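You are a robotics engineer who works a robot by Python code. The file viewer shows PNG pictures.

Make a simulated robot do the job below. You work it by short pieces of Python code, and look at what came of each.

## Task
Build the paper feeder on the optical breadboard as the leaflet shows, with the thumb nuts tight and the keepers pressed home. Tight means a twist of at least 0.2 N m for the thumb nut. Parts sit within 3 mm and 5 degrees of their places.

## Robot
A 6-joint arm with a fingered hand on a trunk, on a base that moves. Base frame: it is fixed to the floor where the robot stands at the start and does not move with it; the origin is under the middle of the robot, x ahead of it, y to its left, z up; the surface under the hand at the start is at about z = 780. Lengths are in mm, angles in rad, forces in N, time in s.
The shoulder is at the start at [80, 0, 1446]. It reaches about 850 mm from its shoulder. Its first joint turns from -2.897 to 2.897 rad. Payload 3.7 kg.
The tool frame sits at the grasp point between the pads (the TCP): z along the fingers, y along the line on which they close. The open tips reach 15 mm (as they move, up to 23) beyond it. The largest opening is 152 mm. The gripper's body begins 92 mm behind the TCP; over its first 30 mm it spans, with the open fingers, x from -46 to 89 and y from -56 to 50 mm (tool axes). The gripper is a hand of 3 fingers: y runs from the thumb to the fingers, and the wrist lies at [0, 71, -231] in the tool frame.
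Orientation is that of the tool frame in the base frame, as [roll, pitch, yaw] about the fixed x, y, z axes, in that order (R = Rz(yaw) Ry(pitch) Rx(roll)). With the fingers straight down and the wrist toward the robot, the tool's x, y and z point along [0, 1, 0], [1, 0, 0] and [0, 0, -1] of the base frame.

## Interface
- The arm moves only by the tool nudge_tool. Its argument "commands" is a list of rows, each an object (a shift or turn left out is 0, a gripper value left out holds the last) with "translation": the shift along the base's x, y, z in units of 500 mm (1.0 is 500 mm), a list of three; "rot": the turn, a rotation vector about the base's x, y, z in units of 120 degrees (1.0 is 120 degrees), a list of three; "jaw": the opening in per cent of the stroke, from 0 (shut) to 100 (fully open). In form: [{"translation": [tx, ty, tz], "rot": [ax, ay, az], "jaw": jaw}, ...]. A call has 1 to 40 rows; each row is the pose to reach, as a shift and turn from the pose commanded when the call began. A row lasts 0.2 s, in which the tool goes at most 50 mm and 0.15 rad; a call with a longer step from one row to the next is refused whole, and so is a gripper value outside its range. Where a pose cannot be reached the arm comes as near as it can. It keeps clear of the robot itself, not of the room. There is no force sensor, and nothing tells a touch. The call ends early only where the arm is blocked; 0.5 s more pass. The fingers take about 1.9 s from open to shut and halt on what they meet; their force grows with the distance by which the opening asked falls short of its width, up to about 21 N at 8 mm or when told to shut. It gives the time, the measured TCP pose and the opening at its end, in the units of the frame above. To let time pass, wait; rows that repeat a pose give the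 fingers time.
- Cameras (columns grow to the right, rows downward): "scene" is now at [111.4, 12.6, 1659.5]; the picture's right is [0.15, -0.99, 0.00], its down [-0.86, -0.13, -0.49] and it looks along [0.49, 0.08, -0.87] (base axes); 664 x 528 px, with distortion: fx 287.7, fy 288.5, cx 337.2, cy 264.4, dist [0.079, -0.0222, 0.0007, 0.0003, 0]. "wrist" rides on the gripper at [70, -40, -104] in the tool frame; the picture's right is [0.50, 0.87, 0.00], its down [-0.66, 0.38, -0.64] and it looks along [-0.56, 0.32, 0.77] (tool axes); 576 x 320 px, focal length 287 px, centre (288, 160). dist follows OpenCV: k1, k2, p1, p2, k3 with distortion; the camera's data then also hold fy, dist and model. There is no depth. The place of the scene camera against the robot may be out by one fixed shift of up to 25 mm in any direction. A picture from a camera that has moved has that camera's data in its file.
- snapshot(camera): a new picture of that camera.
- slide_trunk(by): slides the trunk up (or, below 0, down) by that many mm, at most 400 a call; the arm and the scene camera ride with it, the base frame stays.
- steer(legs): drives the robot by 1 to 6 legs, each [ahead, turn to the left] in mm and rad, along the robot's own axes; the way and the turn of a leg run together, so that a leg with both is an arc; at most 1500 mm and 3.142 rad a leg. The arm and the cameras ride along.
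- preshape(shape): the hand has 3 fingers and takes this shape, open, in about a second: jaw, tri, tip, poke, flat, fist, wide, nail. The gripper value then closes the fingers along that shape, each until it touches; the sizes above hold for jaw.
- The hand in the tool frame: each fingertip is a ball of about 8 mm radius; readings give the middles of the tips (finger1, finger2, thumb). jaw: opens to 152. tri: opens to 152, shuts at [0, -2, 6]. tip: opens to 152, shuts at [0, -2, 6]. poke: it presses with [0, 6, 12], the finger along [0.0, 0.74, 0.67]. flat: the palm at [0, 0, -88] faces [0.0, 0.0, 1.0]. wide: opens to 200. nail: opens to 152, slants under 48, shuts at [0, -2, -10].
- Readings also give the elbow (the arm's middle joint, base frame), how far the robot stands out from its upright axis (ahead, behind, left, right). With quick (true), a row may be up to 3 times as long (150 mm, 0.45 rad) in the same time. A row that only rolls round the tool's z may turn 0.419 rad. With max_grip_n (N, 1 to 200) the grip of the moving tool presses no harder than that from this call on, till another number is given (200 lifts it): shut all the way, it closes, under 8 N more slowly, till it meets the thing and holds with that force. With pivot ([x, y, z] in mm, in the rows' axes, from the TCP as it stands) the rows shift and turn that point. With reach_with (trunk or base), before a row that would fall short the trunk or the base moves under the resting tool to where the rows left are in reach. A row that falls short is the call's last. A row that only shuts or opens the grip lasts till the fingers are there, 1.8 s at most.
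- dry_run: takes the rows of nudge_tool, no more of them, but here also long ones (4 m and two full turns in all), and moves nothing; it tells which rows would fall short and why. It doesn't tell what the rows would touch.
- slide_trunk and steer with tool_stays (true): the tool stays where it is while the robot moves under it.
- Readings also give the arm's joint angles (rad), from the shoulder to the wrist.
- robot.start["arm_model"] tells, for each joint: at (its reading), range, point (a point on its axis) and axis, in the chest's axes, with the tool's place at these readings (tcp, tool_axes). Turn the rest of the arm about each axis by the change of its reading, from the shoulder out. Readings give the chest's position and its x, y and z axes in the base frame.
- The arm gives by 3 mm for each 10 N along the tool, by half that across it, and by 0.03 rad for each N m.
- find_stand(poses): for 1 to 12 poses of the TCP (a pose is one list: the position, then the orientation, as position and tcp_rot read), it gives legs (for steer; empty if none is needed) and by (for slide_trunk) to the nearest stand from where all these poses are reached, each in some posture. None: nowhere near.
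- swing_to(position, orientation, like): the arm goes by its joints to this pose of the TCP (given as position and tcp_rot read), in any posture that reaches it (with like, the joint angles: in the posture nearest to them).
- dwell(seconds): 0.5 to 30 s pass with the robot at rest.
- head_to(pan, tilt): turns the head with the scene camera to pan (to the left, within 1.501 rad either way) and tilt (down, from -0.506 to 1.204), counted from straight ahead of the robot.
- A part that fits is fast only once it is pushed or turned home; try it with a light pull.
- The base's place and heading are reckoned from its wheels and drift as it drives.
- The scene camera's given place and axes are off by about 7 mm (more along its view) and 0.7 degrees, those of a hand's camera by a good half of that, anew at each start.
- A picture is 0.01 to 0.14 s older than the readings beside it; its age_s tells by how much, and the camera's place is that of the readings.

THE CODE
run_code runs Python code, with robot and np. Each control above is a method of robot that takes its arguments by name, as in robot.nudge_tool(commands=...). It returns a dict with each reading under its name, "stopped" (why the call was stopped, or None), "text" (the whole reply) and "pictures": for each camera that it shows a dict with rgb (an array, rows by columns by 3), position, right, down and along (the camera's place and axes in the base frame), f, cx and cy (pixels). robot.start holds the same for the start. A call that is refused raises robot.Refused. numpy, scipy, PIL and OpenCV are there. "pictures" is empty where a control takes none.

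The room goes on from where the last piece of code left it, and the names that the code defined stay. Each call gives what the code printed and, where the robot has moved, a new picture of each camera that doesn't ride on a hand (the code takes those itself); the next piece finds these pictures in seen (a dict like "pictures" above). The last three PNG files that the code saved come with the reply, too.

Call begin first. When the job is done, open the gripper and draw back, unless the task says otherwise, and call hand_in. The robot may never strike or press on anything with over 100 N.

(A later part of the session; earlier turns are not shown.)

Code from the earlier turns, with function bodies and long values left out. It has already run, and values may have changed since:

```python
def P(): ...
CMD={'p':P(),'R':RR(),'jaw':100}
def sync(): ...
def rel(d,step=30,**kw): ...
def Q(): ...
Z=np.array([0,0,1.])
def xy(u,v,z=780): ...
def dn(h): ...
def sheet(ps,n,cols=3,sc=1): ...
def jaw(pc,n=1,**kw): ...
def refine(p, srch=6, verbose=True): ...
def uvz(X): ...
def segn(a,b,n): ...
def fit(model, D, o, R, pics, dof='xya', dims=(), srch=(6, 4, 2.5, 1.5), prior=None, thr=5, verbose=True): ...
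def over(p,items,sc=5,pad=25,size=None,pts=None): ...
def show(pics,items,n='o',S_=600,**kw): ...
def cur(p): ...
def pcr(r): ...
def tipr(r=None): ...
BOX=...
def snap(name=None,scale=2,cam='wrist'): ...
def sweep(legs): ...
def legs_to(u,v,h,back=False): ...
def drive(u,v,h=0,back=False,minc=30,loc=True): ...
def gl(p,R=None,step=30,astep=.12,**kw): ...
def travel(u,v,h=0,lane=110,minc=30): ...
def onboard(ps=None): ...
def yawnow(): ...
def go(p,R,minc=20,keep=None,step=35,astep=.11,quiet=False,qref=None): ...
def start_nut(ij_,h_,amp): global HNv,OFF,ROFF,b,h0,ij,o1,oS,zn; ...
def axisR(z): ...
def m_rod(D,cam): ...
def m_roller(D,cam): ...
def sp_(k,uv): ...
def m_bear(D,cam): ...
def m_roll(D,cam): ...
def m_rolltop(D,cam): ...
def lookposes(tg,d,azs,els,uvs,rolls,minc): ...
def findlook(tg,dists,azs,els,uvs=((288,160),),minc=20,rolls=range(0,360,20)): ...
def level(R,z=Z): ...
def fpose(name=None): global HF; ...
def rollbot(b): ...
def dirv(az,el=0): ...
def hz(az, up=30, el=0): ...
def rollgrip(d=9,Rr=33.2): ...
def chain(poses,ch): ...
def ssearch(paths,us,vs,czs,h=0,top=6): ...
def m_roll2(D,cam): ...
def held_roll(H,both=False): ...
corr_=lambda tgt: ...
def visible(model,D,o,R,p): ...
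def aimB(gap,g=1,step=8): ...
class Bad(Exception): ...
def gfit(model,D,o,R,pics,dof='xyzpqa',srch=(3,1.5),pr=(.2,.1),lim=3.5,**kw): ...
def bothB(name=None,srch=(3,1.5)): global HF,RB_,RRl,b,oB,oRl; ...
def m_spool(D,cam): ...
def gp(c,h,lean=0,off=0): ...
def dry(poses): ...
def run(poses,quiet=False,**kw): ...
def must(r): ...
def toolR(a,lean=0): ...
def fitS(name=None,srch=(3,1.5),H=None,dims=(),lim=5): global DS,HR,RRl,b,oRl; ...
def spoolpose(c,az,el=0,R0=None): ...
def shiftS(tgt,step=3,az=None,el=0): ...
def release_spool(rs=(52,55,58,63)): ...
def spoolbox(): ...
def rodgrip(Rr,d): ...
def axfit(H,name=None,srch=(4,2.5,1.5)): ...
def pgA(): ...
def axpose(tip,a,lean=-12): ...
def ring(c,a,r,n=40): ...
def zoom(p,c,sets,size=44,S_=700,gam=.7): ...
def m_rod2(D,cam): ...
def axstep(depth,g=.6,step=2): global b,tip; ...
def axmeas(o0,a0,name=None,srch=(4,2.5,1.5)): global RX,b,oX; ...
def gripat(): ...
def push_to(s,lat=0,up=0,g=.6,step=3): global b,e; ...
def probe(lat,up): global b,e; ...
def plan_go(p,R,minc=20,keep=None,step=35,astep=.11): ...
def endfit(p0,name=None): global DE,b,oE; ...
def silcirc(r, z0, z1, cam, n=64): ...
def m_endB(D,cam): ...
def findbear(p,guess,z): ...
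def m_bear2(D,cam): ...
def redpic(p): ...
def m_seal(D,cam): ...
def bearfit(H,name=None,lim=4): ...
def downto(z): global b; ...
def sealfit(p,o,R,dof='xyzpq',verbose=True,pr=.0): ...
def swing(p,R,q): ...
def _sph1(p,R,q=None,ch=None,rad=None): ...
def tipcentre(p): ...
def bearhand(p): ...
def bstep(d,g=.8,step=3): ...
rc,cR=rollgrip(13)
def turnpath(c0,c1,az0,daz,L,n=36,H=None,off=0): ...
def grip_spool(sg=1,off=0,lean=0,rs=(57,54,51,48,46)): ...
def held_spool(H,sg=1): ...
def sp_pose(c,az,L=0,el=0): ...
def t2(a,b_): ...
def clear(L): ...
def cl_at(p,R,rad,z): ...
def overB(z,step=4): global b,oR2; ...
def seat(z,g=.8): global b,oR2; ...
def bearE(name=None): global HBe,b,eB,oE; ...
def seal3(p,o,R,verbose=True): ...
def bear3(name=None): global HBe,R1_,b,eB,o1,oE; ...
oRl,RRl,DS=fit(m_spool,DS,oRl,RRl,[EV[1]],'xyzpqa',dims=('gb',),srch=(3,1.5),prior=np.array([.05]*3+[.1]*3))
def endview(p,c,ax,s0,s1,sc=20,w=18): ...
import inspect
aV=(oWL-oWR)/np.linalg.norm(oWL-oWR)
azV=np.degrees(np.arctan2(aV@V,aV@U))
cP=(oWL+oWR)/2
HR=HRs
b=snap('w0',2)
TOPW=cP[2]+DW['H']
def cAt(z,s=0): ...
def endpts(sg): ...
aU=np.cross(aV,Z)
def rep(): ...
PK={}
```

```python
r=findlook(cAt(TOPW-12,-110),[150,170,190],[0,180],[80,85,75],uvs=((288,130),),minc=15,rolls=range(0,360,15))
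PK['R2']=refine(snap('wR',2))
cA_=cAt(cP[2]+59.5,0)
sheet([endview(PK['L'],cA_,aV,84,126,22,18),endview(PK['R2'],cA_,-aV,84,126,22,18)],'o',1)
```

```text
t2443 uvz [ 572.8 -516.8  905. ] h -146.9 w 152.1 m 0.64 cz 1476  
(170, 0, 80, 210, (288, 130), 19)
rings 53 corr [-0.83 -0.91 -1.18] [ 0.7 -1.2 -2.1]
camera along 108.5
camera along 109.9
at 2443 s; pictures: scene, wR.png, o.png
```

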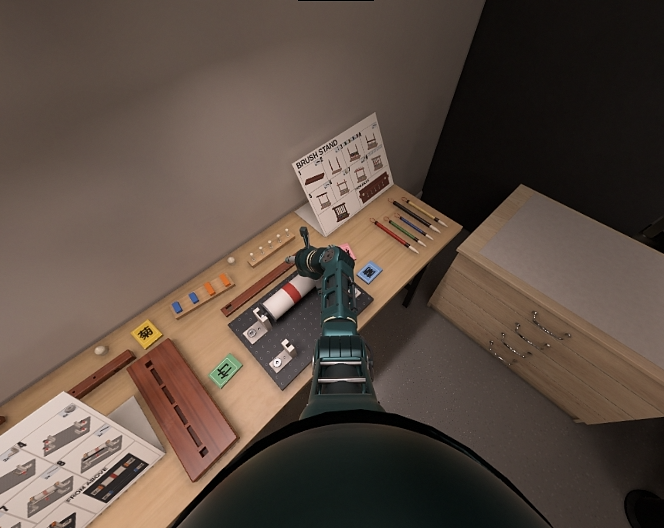

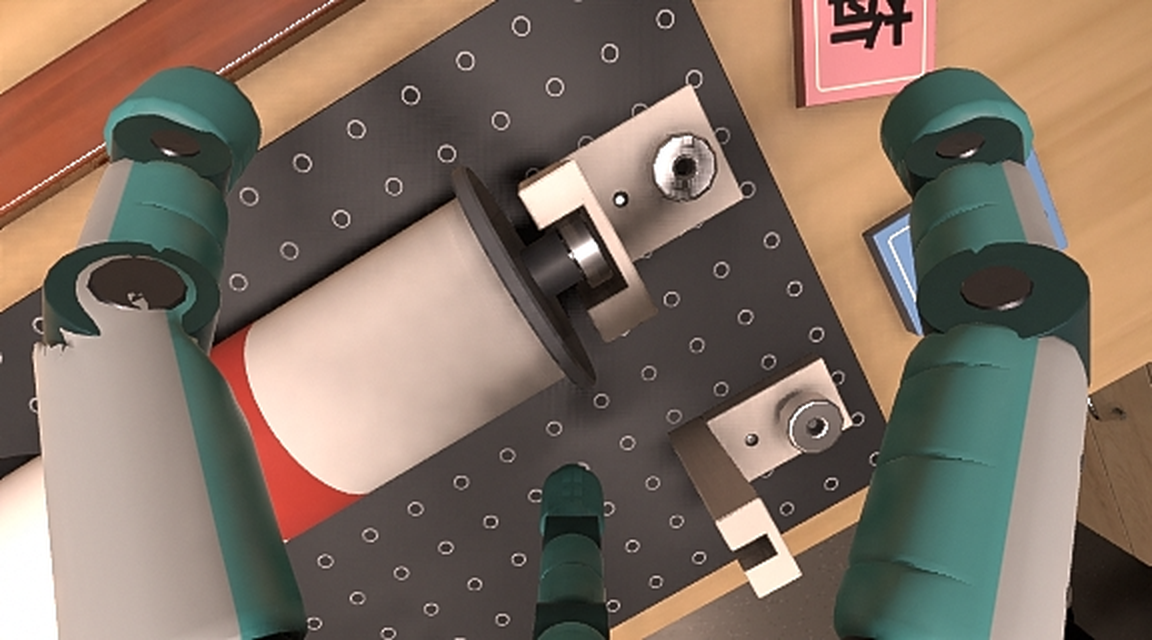

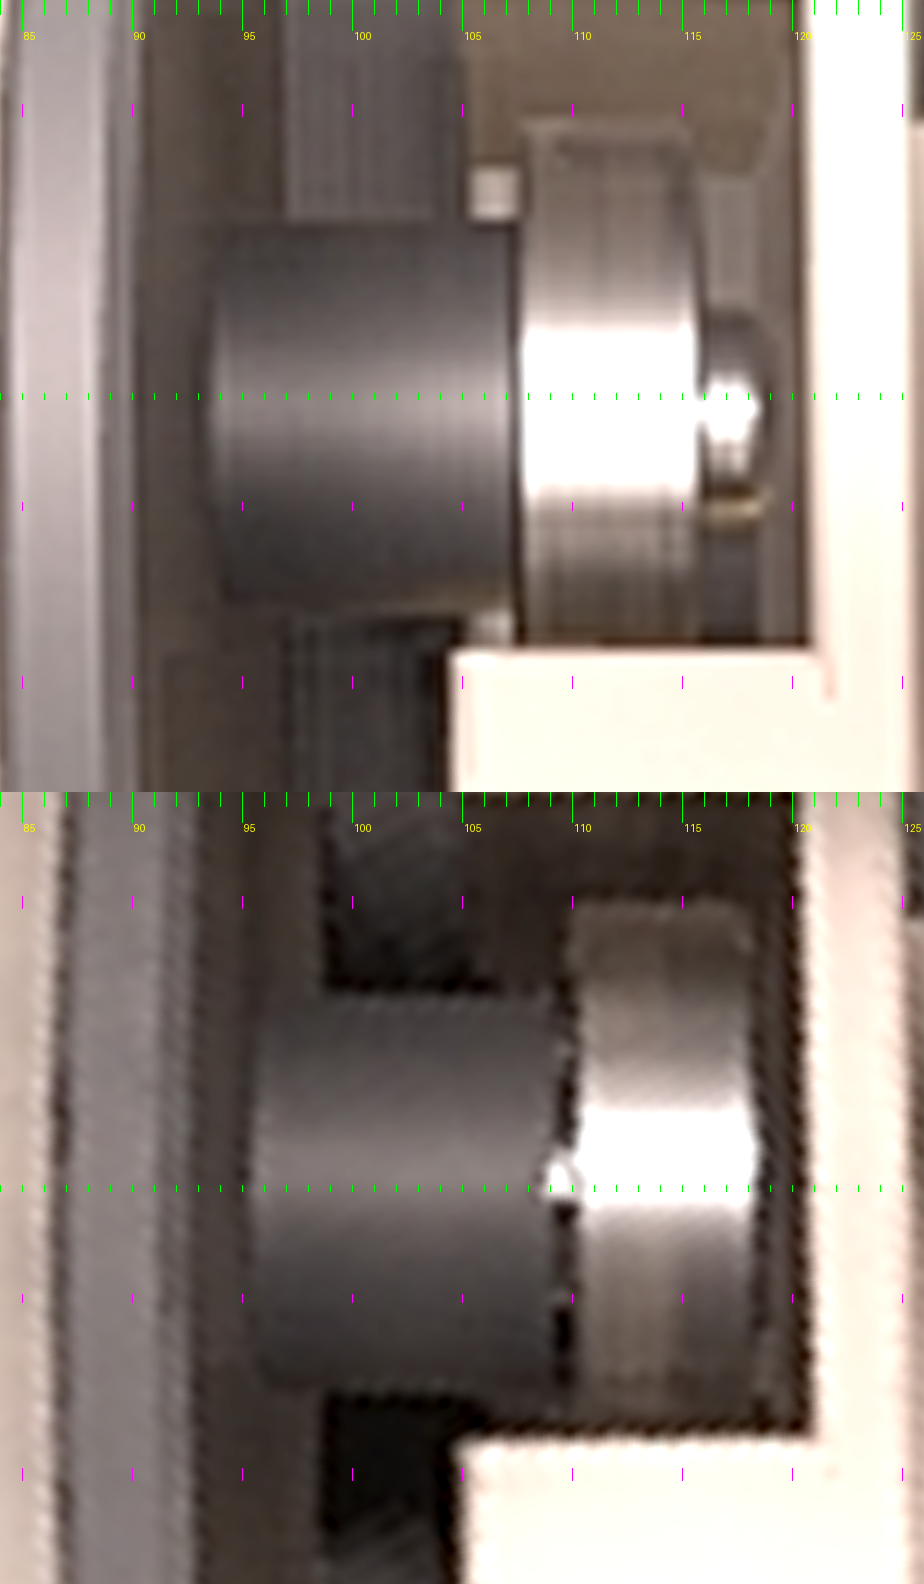

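```python
Rg=toolR(RRl[:,2],0);pg=oRl-Rg[:,0]*1-Rg@cR
gl(CMD['p']+Z*50,None,15,quiet=True,minc=0)
r=go(pg+Z*100,Rg,15);jaw(pcr(62),2)
bx=BOX.pop('spool')
grip_spool(1,-1,0);fitS(srch=(7,5,3,1.5));rep();show([b],[(m_spool,DS,oRl,RRl)],'o',900)
```

```text
t2446 uvz [ 560.5 -413.8  950.2] h -179.4 w 152.1 m 0.47 cz 1476  
spool [ 573.61 -415.11  857.22] az 90.77 el 0.24 inhand [  0.6 -12.2  39.3] lag [ 0.9 -0.4  1.2] {}
spool [ 573.56 -415.09  857.14] az 90.76 el 0.21 inhand [  0.6 -14.2   7.5] lag [-0.3 -0.9  1.6] {}
[[42.8, 6.0], [41.7, 6.1], [50.5, 6.0]]
spool [ 575.19 -414.82  857.37] az 90.56 el 0.21 inhand [  0.6 -14.7  -9. ] lag [-0.4 -1.  -0.2] {}
spool [ 575.19 -414.88  857.41] az 90.57 el 0.18 inhand [  0.6 -14.7  -9. ] lag [-0.4 -1.  -0.2] {}
   lat 1.22 ax -0.40 above top -23.87 | left end lat 1.19 z -23.51 | right end lat 1.24 z -24.22
at 2457 s; pictures: scene, o.png
```

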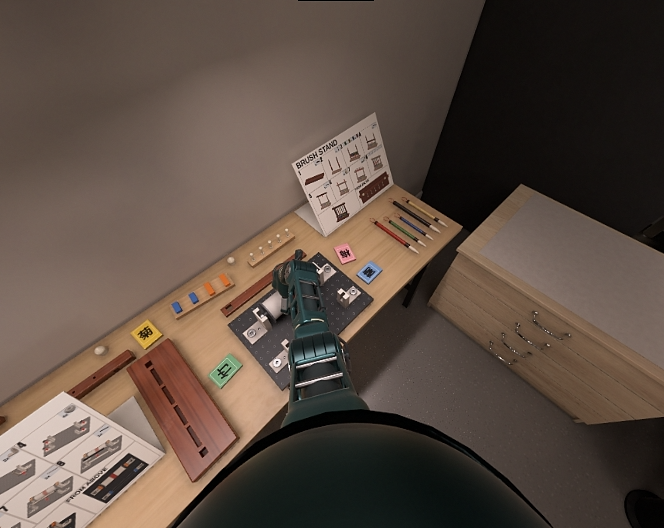

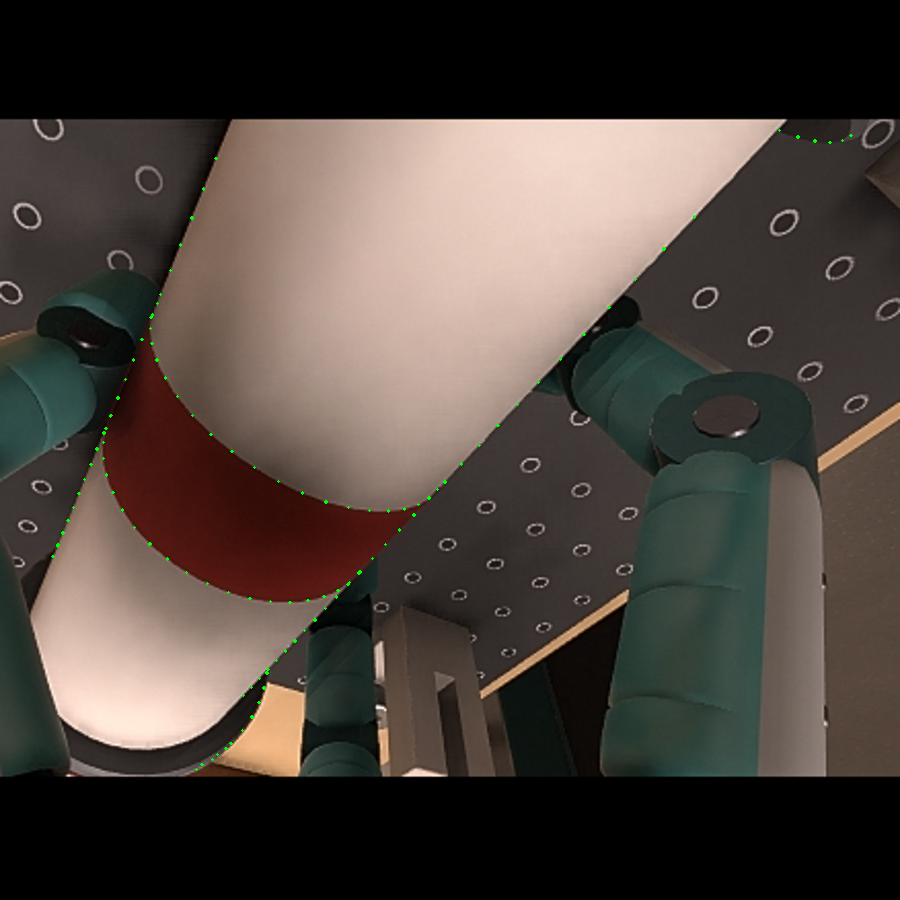

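```python
rel(-aU*1.4+Z*1,1,quiet=True);fitS(H=HR);rep()
rel(Z*5,2,quiet=True);fitS(H=HR);rep()
for k in range(3):
    d=1.1-(oRl-cP)@aV
    if abs(d)<.3: break
    rel(aV*d-aU*((oRl-cP)@aU)*.7,1,quiet=True);fitS(H=HR);rep()
```

```text
spool [ 573.97 -414.91  859.  ] az 90.63 el 0.08 inhand [  0.8 -14.8  -8.8] lag [-0.3 -0.8  0.7] {}
   lat -0.01 ax -0.42 above top -22.27 | left end lat -0.16 z -22.12 | right end lat 0.14 z -22.43
spool [ 574.52 -415.24  863.87] az 90.61 el 0.14 inhand [  0.8 -14.8  -8.7] lag [ 0.3 -1.2  0.7] {}
   lat 0.54 ax -0.76 above top -17.41 | left end lat 0.44 z -17.14 | right end lat 0.64 z -17.68
spool [ 574.61 -414.09  863.95] az 90.69 el 0.19 inhand [  1.  -14.8  -8.7] lag [ 0.8 -1.7  0.7] {}
   lat 0.64 ax 0.39 above top -17.33 | left end lat 0.37 z -16.95 | right end lat 0.91 z -17.70
spool [ 573.56 -412.27  863.71] az 90.63 el 0.33 inhand [  0.8 -14.8  -8.7] lag [ 0.1 -0.7  0.5] {}
   lat -0.39 ax 2.23 above top -17.57 | left end lat -0.54 z -16.93 | right end lat -0.24 z -18.21
spool [ 574.01 -413.73  863.42] az 90.61 el 0.2 inhand [  0.8 -14.8  -8.7] lag [ 0.3 -1.1  0.3] {}
   lat 0.05 ax 0.76 above top -17.86 | left end lat -0.06 z -17.48 | right end lat 0.15 z -18.24
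at 2461 s; pictures: scene
```

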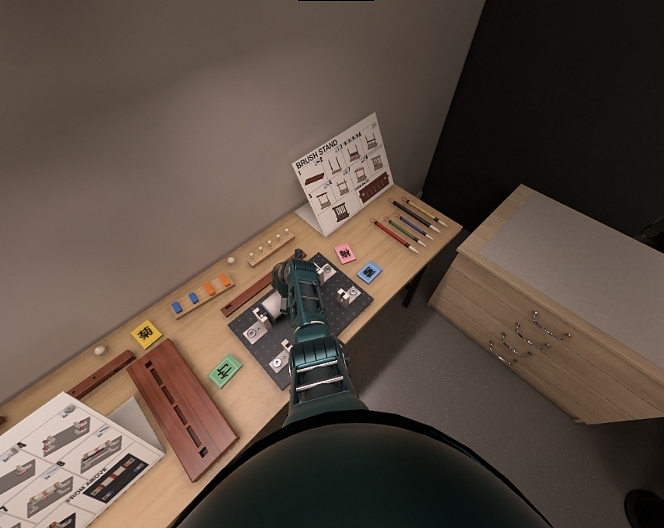

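```python
rel(Z*12,3,quiet=True);fitS(H=HR);rep()
shiftS(cAt(TOPW+7.3,.8),3,azV,0);fitS(H=HR);rep()
for k in range(4):
    d=-3.3-(oRl-cP)@aV
    if d>-.25: break
    rel(aV*max(d,-2.5)-aU*((oRl-cP)@aU)*.7,1,quiet=True);fitS(H=HR);rep()
```

```text
spool [ 573.9  -413.22  876.83] az 90.63 el 0.21 inhand [  0.7 -14.8  -8.6] lag [ 0.2 -0.7  1.7] {}
   lat -0.07 ax 1.27 above top -4.45 | left end lat -0.21 z -4.04 | right end lat 0.08 z -4.86
spool [ 574.16 -414.36  888.31] az 90.64 el 0.23 inhand [  0.8 -14.8  -8.6] lag [ 0.4 -1.3  1.4] {}
   lat 0.19 ax 0.13 above top 7.03 | left end lat 0.02 z 7.48 | right end lat 0.35 z 6.58
spool [ 574.19 -416.58  888.82] az 90.67 el 0.24 inhand [  0.8 -14.8  -8.6] lag [ 0.5 -1.   1.9] {}
   lat 0.20 ax -2.09 above top 7.54 | left end lat -0.03 z 8.01 | right end lat 0.42 z 7.07
spool [ 573.23 -417.49  888.18] az 90.73 el 0.06 inhand [  0.7 -14.8  -8.6] lag [-0.3 -0.8  1.3] {}
   lat -0.78 ax -2.99 above top 6.90 | left end lat -1.11 z 7.02 | right end lat -0.44 z 6.79
spool [ 573.91 -417.77  888.33] az 90.53 el 0.15 inhand [  0.6 -14.8  -8.6] lag [-0.2 -0.9  1.5] {}
   lat -0.10 ax -3.28 above top 7.05 | left end lat -0.05 z 7.35 | right end lat -0.14 z 6.76
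at 2466 s; pictures: scene
```

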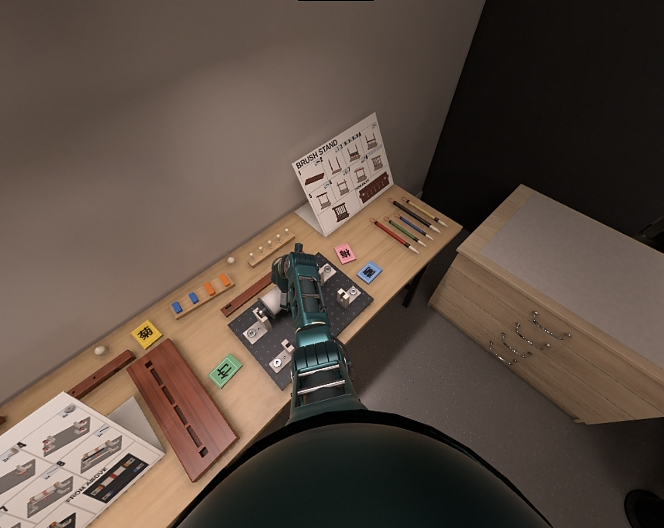

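```python
for k in range(4):
    d=.9-(oRl-cP)@aV
    if abs(d)<.4: break
    rel(aV*d*.9-aU*((oRl-cP)@aU)*.7,1.5,quiet=True);fitS(H=HR);rep()
ok=True
for k in range(3):
    rel(-Z*2.3,1.3,quiet=True);fitS(H=HR);rep()
    if abs(RRl[2,2])>.012 or (cur(b)[0]-CMD['p'])[2]>2.8: ok=False;break
print(ok)
```

```text
spool [ 573.98 -414.37  888.15] az 90.65 el 0.19 inhand [  0.7 -14.8  -8.6] lag [-0.1 -1.1  1.3] {}
   lat 0.00 ax 0.12 above top 6.88 | left end lat -0.17 z 7.25 | right end lat 0.18 z 6.50
spool [ 574.23 -412.97  888.56] az 90.66 el 0.19 inhand [  0.7 -14.8  -8.6] lag [ 0.1 -0.4  1.7] {}
   lat 0.27 ax 1.52 above top 7.28 | left end lat 0.06 z 7.66 | right end lat 0.48 z 6.90
spool [ 573.71 -413.68  888.69] az 90.62 el 0.24 inhand [  0.7 -14.8  -8.6] lag [-0.2 -0.6  1.9] {}
   lat -0.26 ax 0.81 above top 7.41 | left end lat -0.39 z 7.88 | right end lat -0.14 z 6.94
spool [ 573.28 -413.37  885.83] az 90.67 el 0.24 inhand [  0.7 -14.8  -8.6] lag [-0.7 -0.3  1.3] {}
   lat -0.69 ax 1.13 above top 4.55 | left end lat -0.91 z 5.01 | right end lat -0.47 z 4.09
spool [ 574.58 -414.14  883.79] az 90.64 el 0.24 inhand [  0.6 -14.8  -8.6] lag [ 0.7 -1.1  1.6] {}
   lat 0.61 ax 0.34 above top 2.51 | left end lat 0.45 z 2.97 | right end lat 0.77 z 2.05
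spool [ 573.45 -414.3   881.9 ] az 90.73 el 0.16 inhand [  0.7 -14.8  -8.6] lag [-0.5 -1.2  2. ] {}
   lat -0.53 ax 0.19 above top 0.62 | left end lat -0.87 z 0.93 | right end lat -0.19 z 0.31
True
at 2470 s; pictures: scene
```

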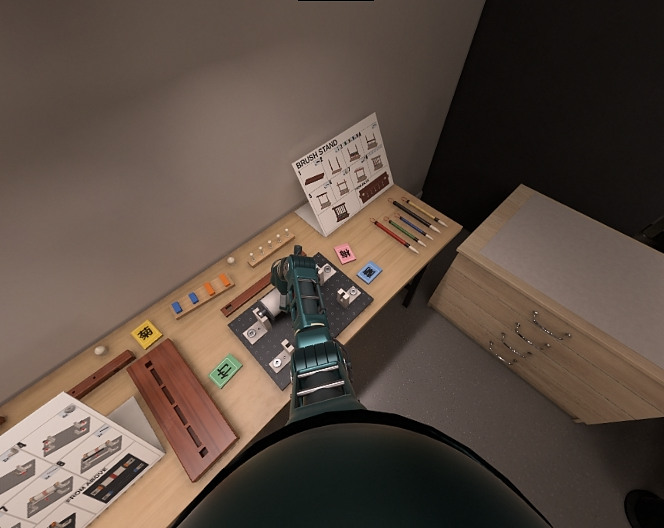

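```python
rel(-Z*4,2,quiet=True);fitS(H=HR);rep()
assert abs(RRl[2,2])<.012 and (cur(b)[0]-CMD['p'])[2]<2.8
rel(-Z*17,3,quiet=True);fitS(H=HR);rep()
rel(-Z*(oRl[2]-TOPW+23.9),1.5,quiet=True);fitS(H=HR);rep()
release_spool((49,52,56,60,66));rep()
rel(Z*75,10,quiet=True);fitS(srch=(5,3,1.5));rep();BOX['spool']=bx;jaw(100,2)
for nm_,sg in(('L',1),('R',-1)):
    r=findlook(cAt(TOPW-12,sg*112),[150,170,190],[0,180],[80,85,75],uvs=((288,130),),minc=15,rolls=range(0,360,15))
    if r: PK[nm_]=refine(snap('w'+nm_,2))
sheet([endview(PK['L'],cA_,aV,84,126,22,18),endview(PK['R'],cA_,-aV,84,126,22,18)],'o',1)
```

```text
spool [ 573.61 -414.49  877.23] az 90.66 el 0.26 inhand [  0.7 -14.8  -8.6] lag [-0.3 -1.3  1.3] {}
   lat -0.36 ax 0.01 above top -4.04 | left end lat -0.56 z -3.54 | right end lat -0.16 z -4.55
spool [ 574.27 -414.1   859.7 ] az 90.7 el 0.01 inhand [  0.7 -14.8  -8.6] lag [ 0.3 -1.   0.7] {}
   lat 0.30 ax 0.39 above top -21.58 | left end lat 0.03 z -21.57 | right end lat 0.57 z -21.59
spool [ 574.78 -414.29  858.85] az 90.64 el 0.02 inhand [  0.7 -14.8  -8.7] lag [ 0.9 -1.2  2. ] {}
   lat 0.81 ax 0.20 above top -22.42 | left end lat 0.64 z -22.38 | right end lat 0.97 z -22.47
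spool [ 573.9  -414.05  857.28] az 91.01 el -0.4 inhand [  0.5 -15.4  -8.2] lag [-0.5 -1.2  1. ] {}
   lat -0.07 ax 0.44 above top -24.00 | left end lat -0.95 z -24.78 | right end lat 0.80 z -23.22
spool [ 573.71 -414.69  857.26] az 90.7 el 0.1 inhand [  1.1 -14.6  67.6] lag [-0.2 -1.1  1.7] {}
   lat -0.27 ax -0.19 above top -24.02 | left end lat -0.55 z -23.82 | right end lat 0.01 z -24.21
t2498 uvz [ 571.7 -291.3  882.4] h 151.1 w 152.3 m 0.68 cz 1478  
(150, 180, 75, 90, (288, 130), 21)
rings 29 corr [ 0.01 -1.53 -0.48] [-0.7  0.4 -1.1]
t2508 uvz [ 569.1 -519.   901.1] h -146.5 w 152.3 m 0.62 cz 1478  
(170, 0, 85, 210, (288, 130), 18)
rings 51 corr [-1.06 -1.67  0.53] [-0.2  1.6 -0.1]
camera along 110.6
camera along 113.7
at 2508 s; pictures: scene, wL.png, wR.png, o.png
```

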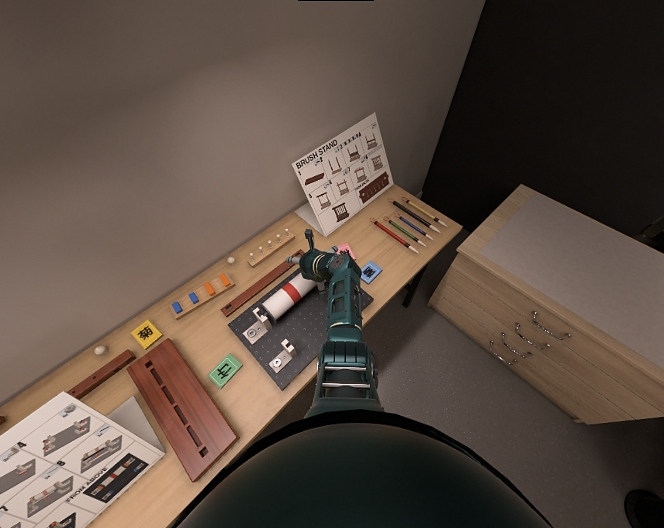

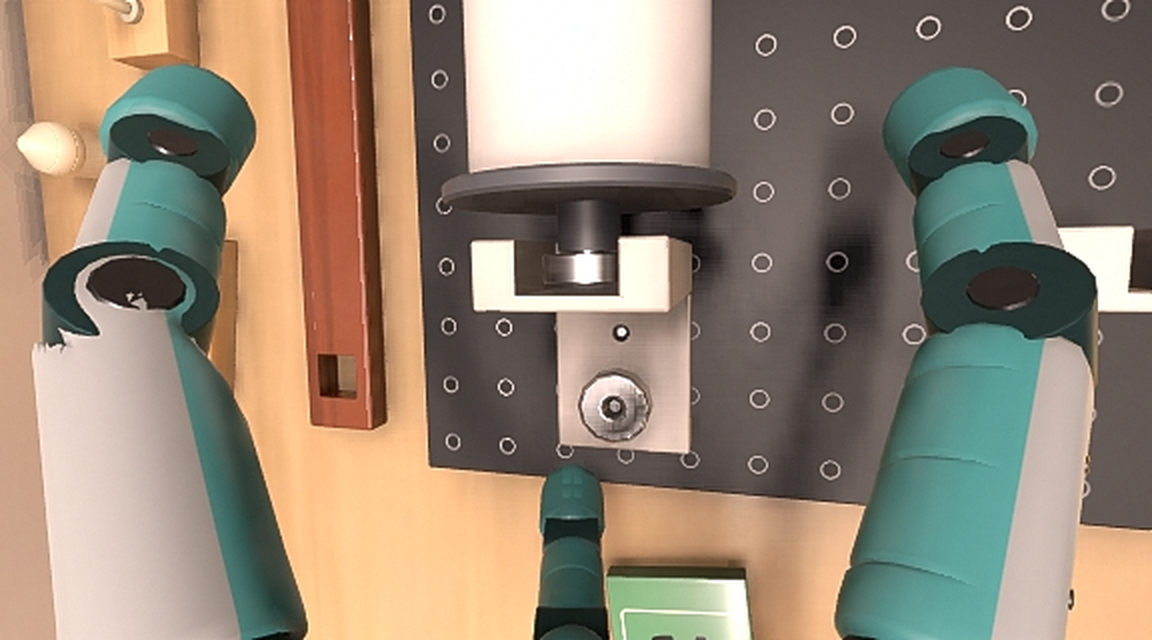

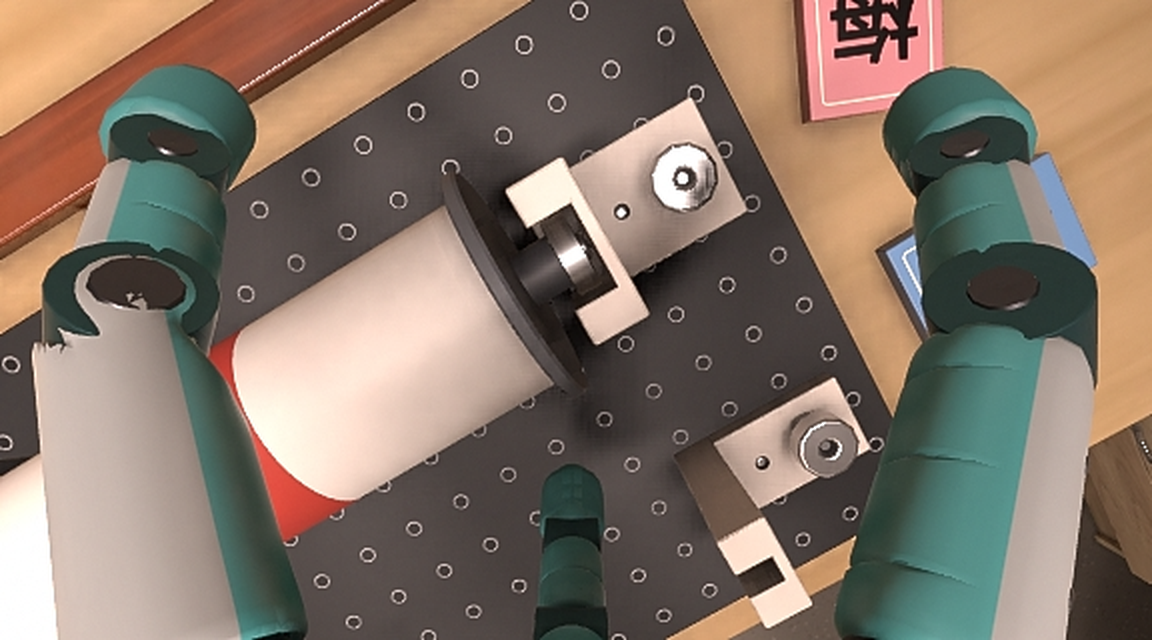

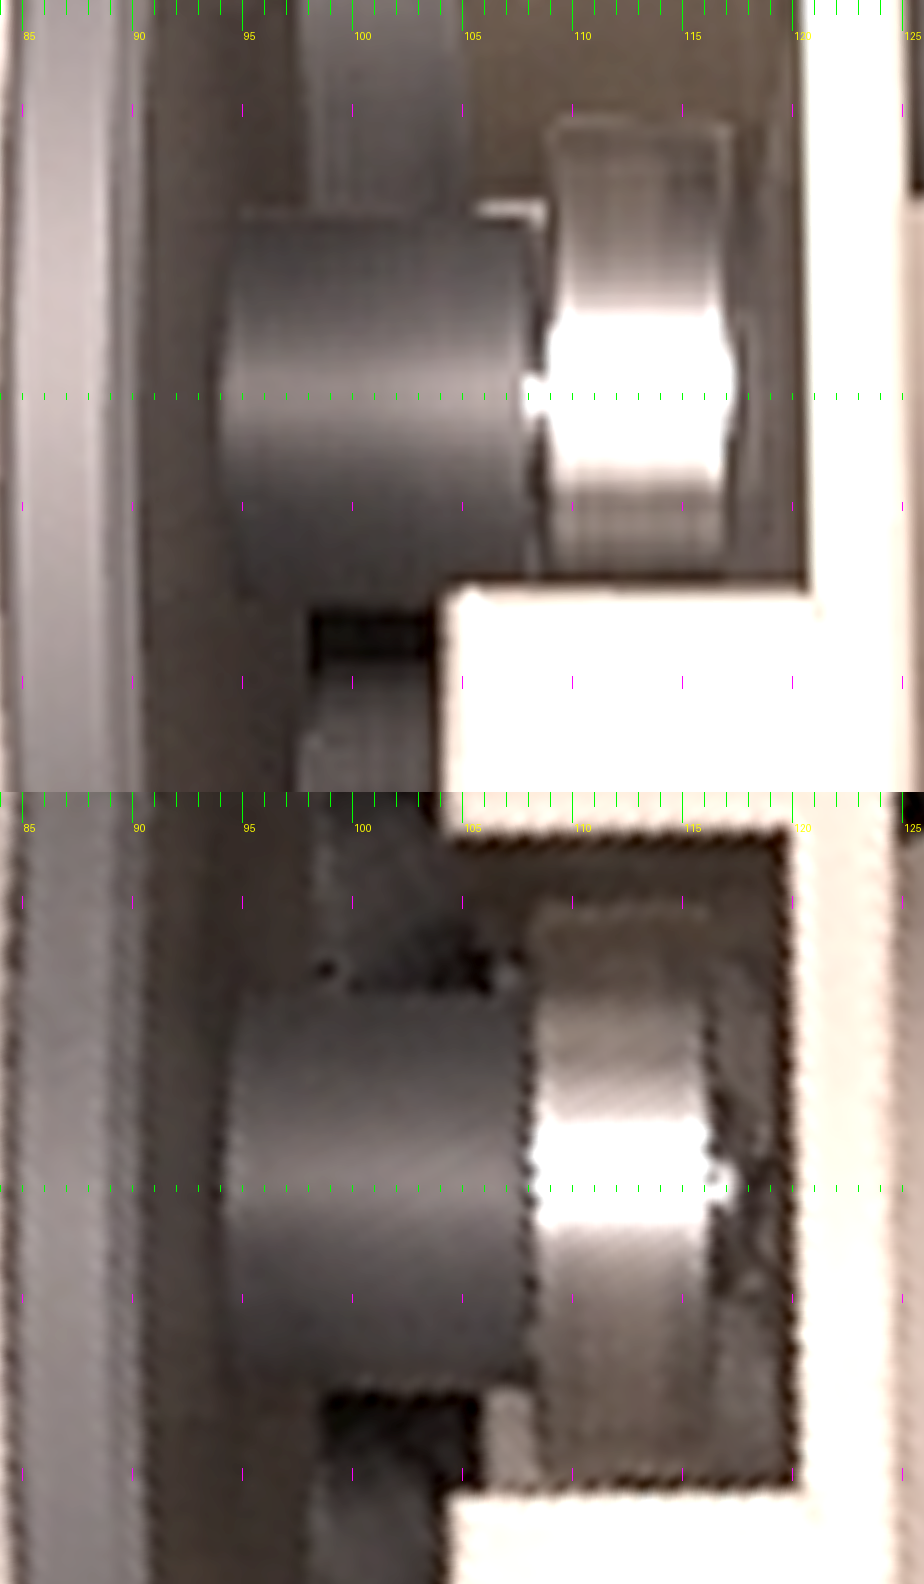

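```python
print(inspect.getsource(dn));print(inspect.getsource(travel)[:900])
def at(u,v,z): p=xy(u,v);return np.r_[p[:2],z]
pk=[[(at(805,-270,870),dn(143)),(at(805,-270,803),dn(143))],[(at(805,-270,870),dn(-157)),(at(805,-270,803),dn(-157))],[(at(573,-282,960),dn(150)),(at(573,-282,890),dn(150))],[(at(575,-547,960),dn(-150)),(at(575,-547,890),dn(-150))]]
for r_ in ssearch(pk,[160,200,240,280],[-100,-160,-220,-280,-340],[1400,1430,1460,1490],h=0,top=10): print(r_)
```

```text
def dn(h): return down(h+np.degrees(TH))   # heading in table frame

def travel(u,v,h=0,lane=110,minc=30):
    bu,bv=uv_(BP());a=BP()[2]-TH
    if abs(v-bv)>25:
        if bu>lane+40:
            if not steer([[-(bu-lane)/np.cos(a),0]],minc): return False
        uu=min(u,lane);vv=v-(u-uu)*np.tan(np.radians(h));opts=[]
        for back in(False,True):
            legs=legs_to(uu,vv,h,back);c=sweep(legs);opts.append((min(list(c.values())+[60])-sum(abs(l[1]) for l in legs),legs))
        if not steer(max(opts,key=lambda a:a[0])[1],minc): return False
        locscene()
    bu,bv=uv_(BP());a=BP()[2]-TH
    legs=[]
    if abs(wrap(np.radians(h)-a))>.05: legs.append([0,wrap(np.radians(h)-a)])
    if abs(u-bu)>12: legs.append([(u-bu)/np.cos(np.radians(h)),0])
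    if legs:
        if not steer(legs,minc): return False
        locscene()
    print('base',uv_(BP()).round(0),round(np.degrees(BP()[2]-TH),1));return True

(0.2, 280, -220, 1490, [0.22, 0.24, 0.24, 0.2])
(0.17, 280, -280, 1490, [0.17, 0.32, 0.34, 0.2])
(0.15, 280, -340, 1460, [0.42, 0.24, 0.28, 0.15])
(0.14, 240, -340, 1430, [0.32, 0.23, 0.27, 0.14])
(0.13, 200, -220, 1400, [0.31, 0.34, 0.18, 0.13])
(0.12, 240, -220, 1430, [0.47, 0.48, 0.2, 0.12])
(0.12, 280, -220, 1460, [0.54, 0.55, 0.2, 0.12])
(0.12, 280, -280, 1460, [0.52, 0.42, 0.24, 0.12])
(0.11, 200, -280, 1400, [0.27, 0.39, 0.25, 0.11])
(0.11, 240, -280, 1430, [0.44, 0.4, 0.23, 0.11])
at 2508 s; pictures: none, as the robot has not moved
```

```python
gl(CMD['p']+Z*60,None,20,quiet=True,minc=5)
r=go(at(460,-470,1000),dn(-170),25)
print(Q().round(2))
legs=legs_to(260,-230,0,False);print(legs,sweep(legs))
```

```text
t2511 uvz [ 460.8 -470.3 1001.7] h -170.3 w 152.3 m 0.45 cz 1478  
[ 0.03  0.3   0.    1.67  0.57 -1.55  2.26]
[[0, 0.3338862495096664], [206.8668433461841, 0], [0, 0.46576490821817806]] {'wall': 22, 'spool': 88, 'column': 67}
at 2511 s; pictures: scene
```

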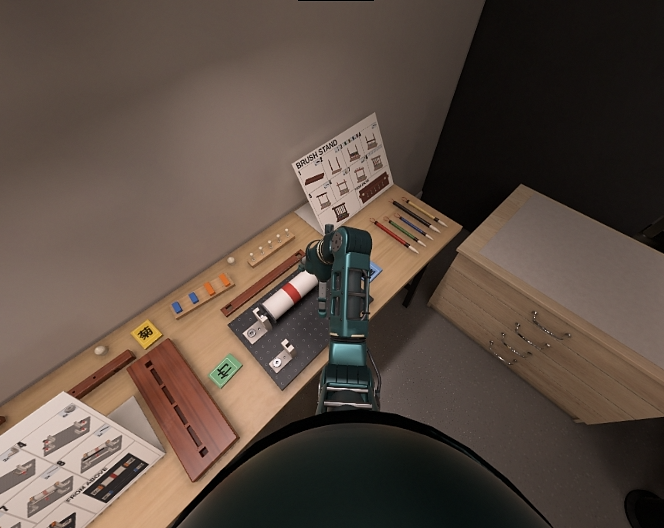

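```python
r=go(at(415,-430,1010),dn(-175),25)
drive(260,-230,0);print(uvz(P()))
r=go(at(640,-330,1000),dn(170),25)
b=onboard([snap('w0',2)]);sync()
```

```text
t2513 uvz [ 413.9 -429.4 1009.9] h -174.9 w 152.3 m 0.4 cz 1478  
{'wall': 86, 'column': 67}  loc: inl 163 / 505 vspan -977.0 720.0 shift [-5.6 -3.5] turn -0.14
base [ 251. -236.] 0.1
[ 699.798 -194.111 1009.7  ]
no ik -0.0
board shift [-4.5 -2.6 -0.1] -0.0 rings [46] med 0.06
at 2517 s; pictures: scene, w0.png
```

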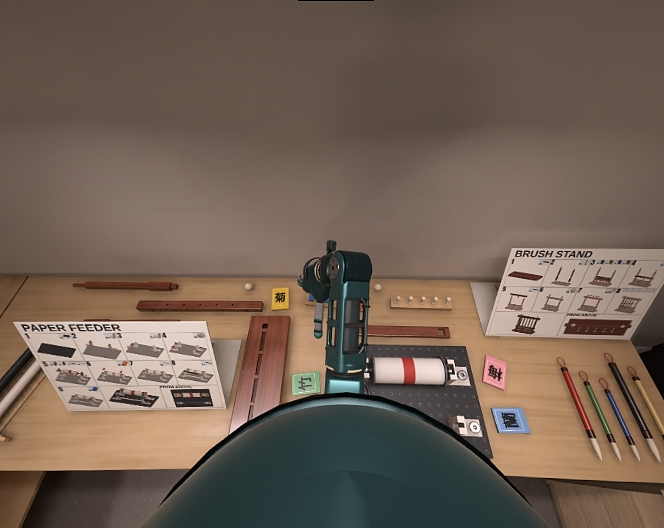

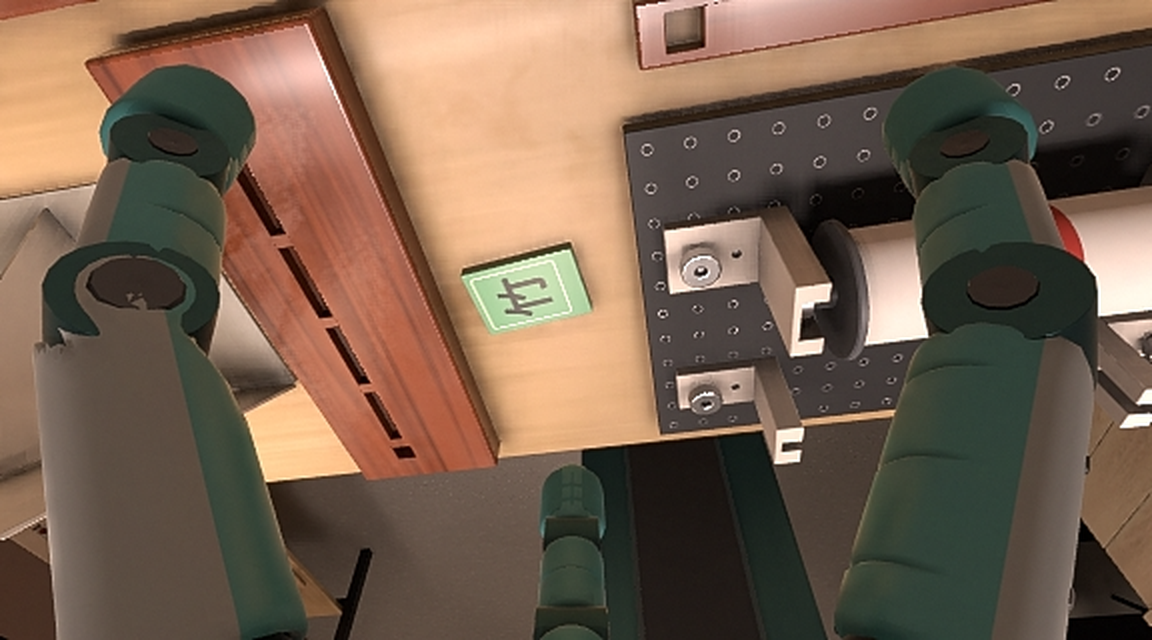

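```python
KV=[]
tg=at(806,-272,805)
for i,(azs,els,ds) in enumerate([([180,200,160,90,270,220,140],[80,70],[150,170,190]),([90,110,130,70],[35,45,55],[150,170,200]),([270,250,230,290],[35,45,55],[150,170,200])]):
    r=findlook(tg,ds,azs,els,uvs=((288,130),),minc=18,rolls=range(0,360,20))
    if r: KV.append(refine(snap('k%d'%i,2)))
```

```text
no look
t2521 uvz [ 786.5 -240.4  852.2] h -44.2 w 152.3 m 0.49 cz 1477  
(200, 110, 45, 220, (288, 130), 23)
few rings 3
t2526 uvz [ 799.1 -301.5  857.8] h -160.5 w 152.3 m 0.65 cz 1476  
(200, 270, 55, 120, (288, 130), 23)
few rings 3
at 2526 s; pictures: scene, k1.png, k2.png
```

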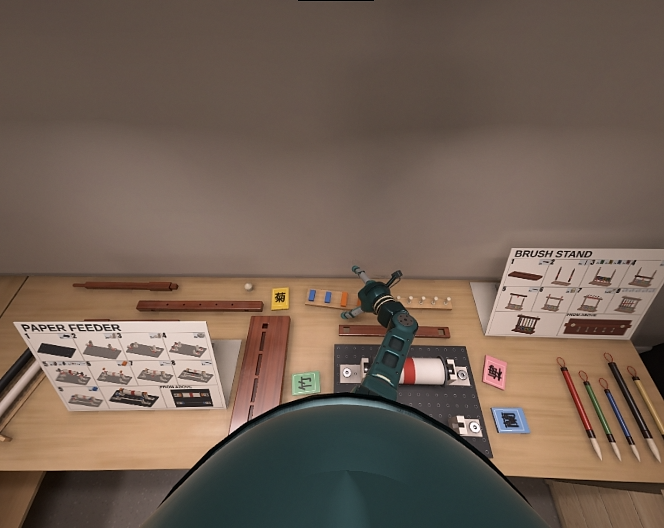

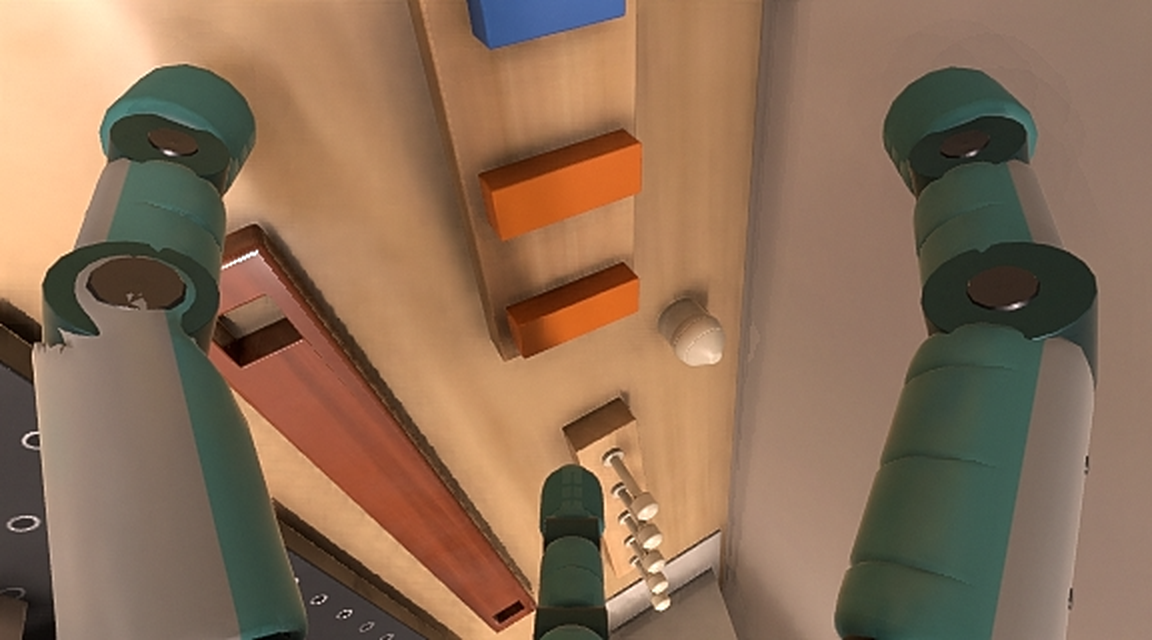

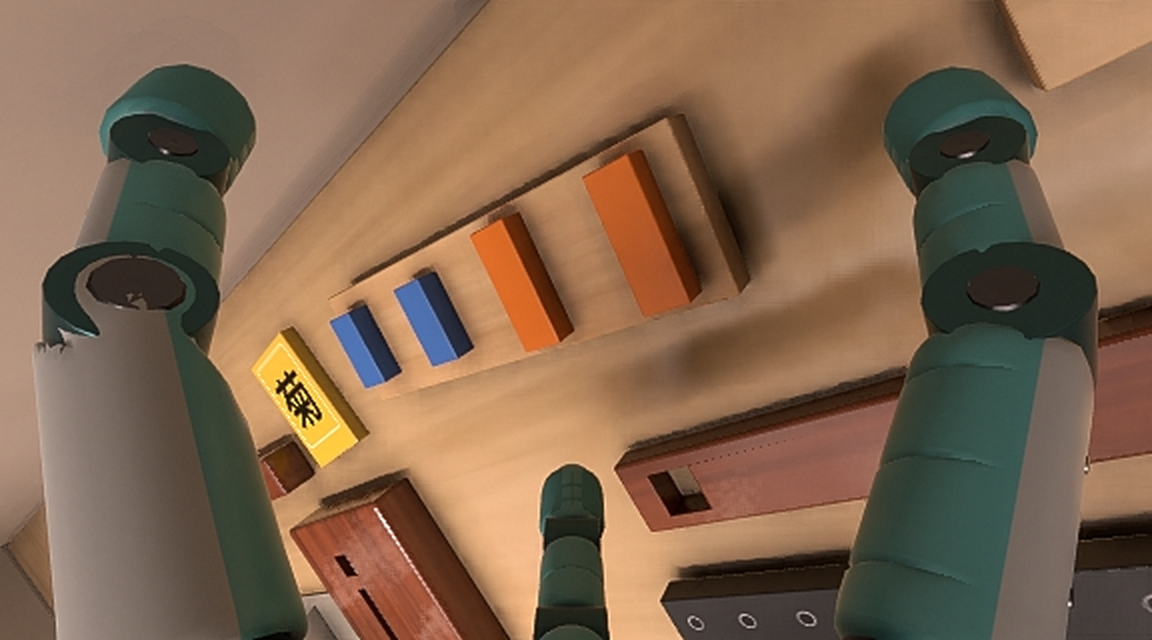

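```python
def m_box(D,cam):
    # origin: middle of the top face; x long axis
    a,c,h=D['a'],D['c'],D['h'];E=[]
    for s in(1,-1):
        for z in(0,-h):
            E+=[segn((-a,s*c,z),(a,s*c,z),16),segn((s*a,-c,z),(s*a,c,z),7)]
        for t in(1,-1): E+=[segn((s*a,t*c,0),(s*a,t*c,-h),4)]
    return E,[('box',(-a,-c,-h),(a,c,0))]
def Raz(az): x=dirv(az,0);return np.c_[x,np.cross(Z,x),Z]
sheet([zoom(p,at(*uv,805),[],110,700,.8) for p in KV for uv in((810,-246),(801,-300))],'o',2)
```

```text
at 2526 s; pictures: o.png
```

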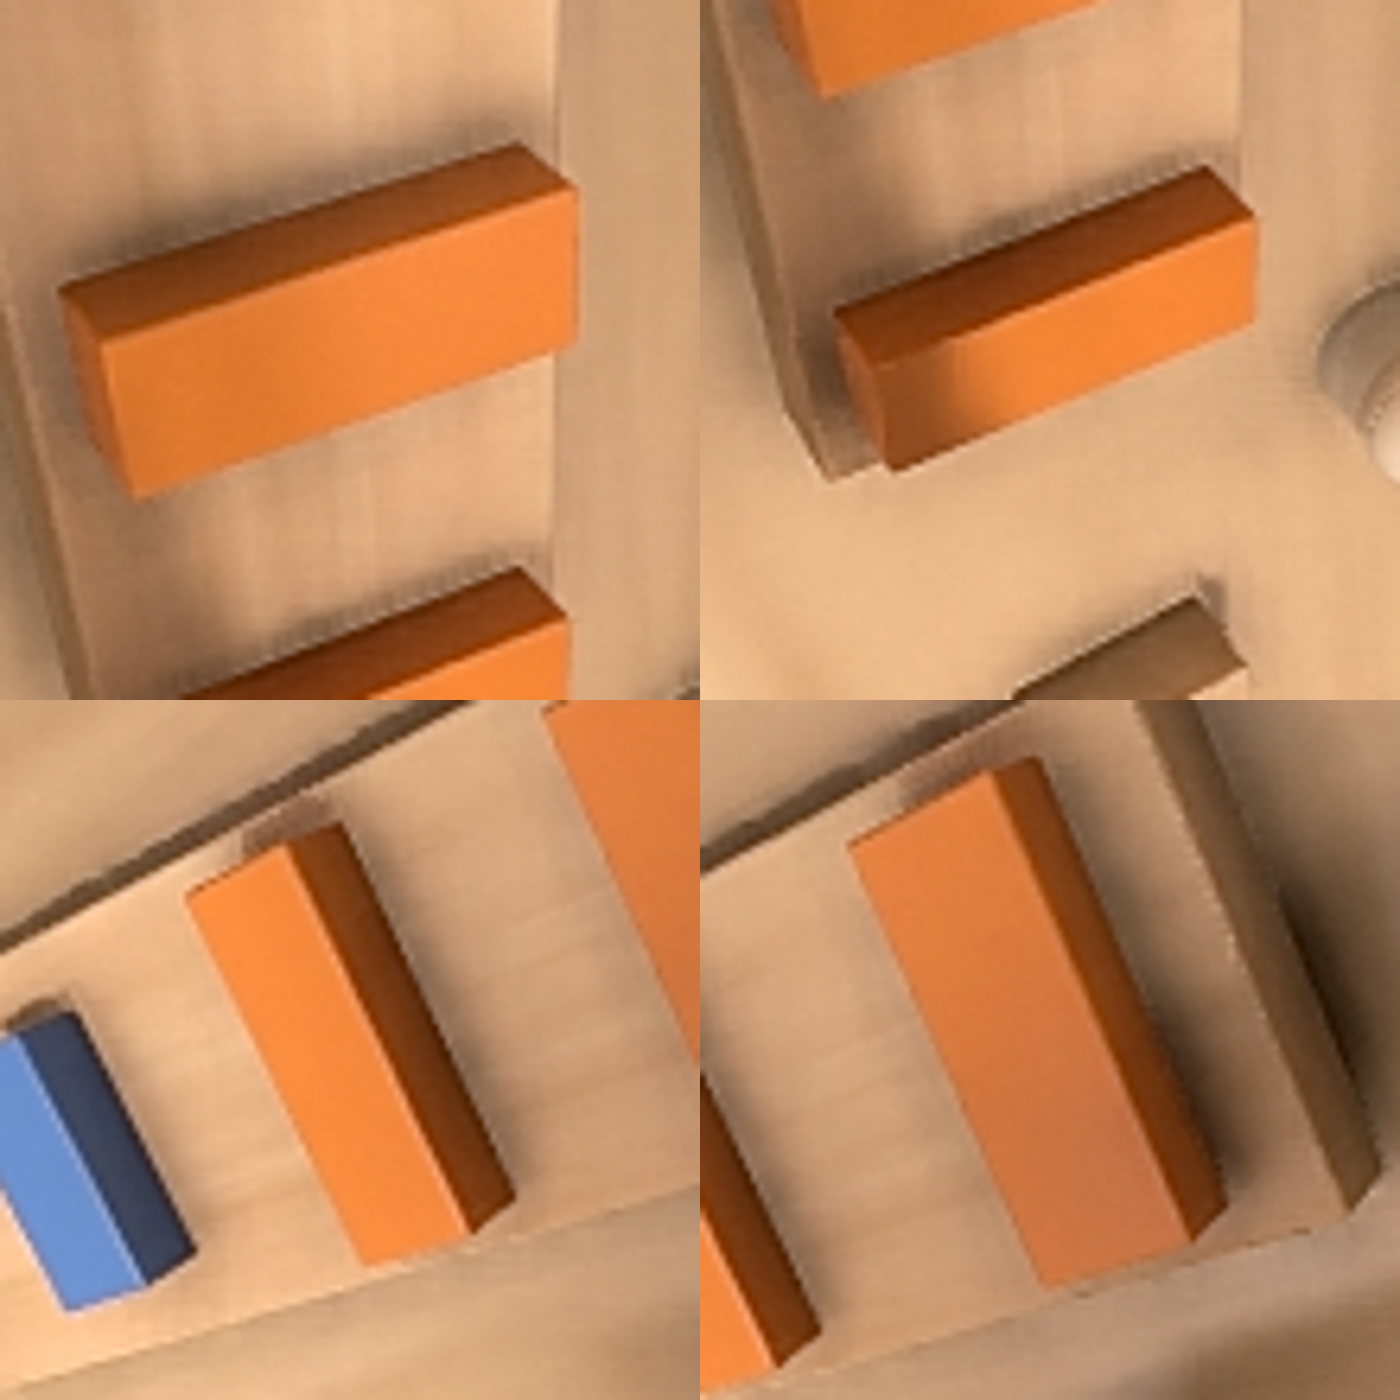

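```python
KP={}
for nm_,uv in(('o1',(810,-246)),('o2',(801,-300))):
    o,R,D=fit(m_box,dict(a=25,c=9,h=14),at(*uv,811),Raz(-9),KV,'xyza',dims=('a','c','h'),srch=(8,6,4,2.5,1.5,1.5))
    KP[nm_]=(o,R,D)
sheet([over(p,[(m_box,KP[k][2],KP[k][0],KP[k][1])],700) for p in KV for k in KP],'o',2)
```

```text
fit n [80, 72] med 0.08 uvz [ 809.98 -243.63  807.2 ] yaw -6.51 zax [0. 0. 1.] {'a': 25.02, 'c': 8.86, 'h': 11.15}
fit n [81, 72] med 0.05 uvz [ 803.68 -298.31  807.38] yaw -6.66 zax [0. 0. 1.] {'a': 24.96, 'c': 8.83, 'h': 11.26}
at 2526 s; pictures: o.png
```

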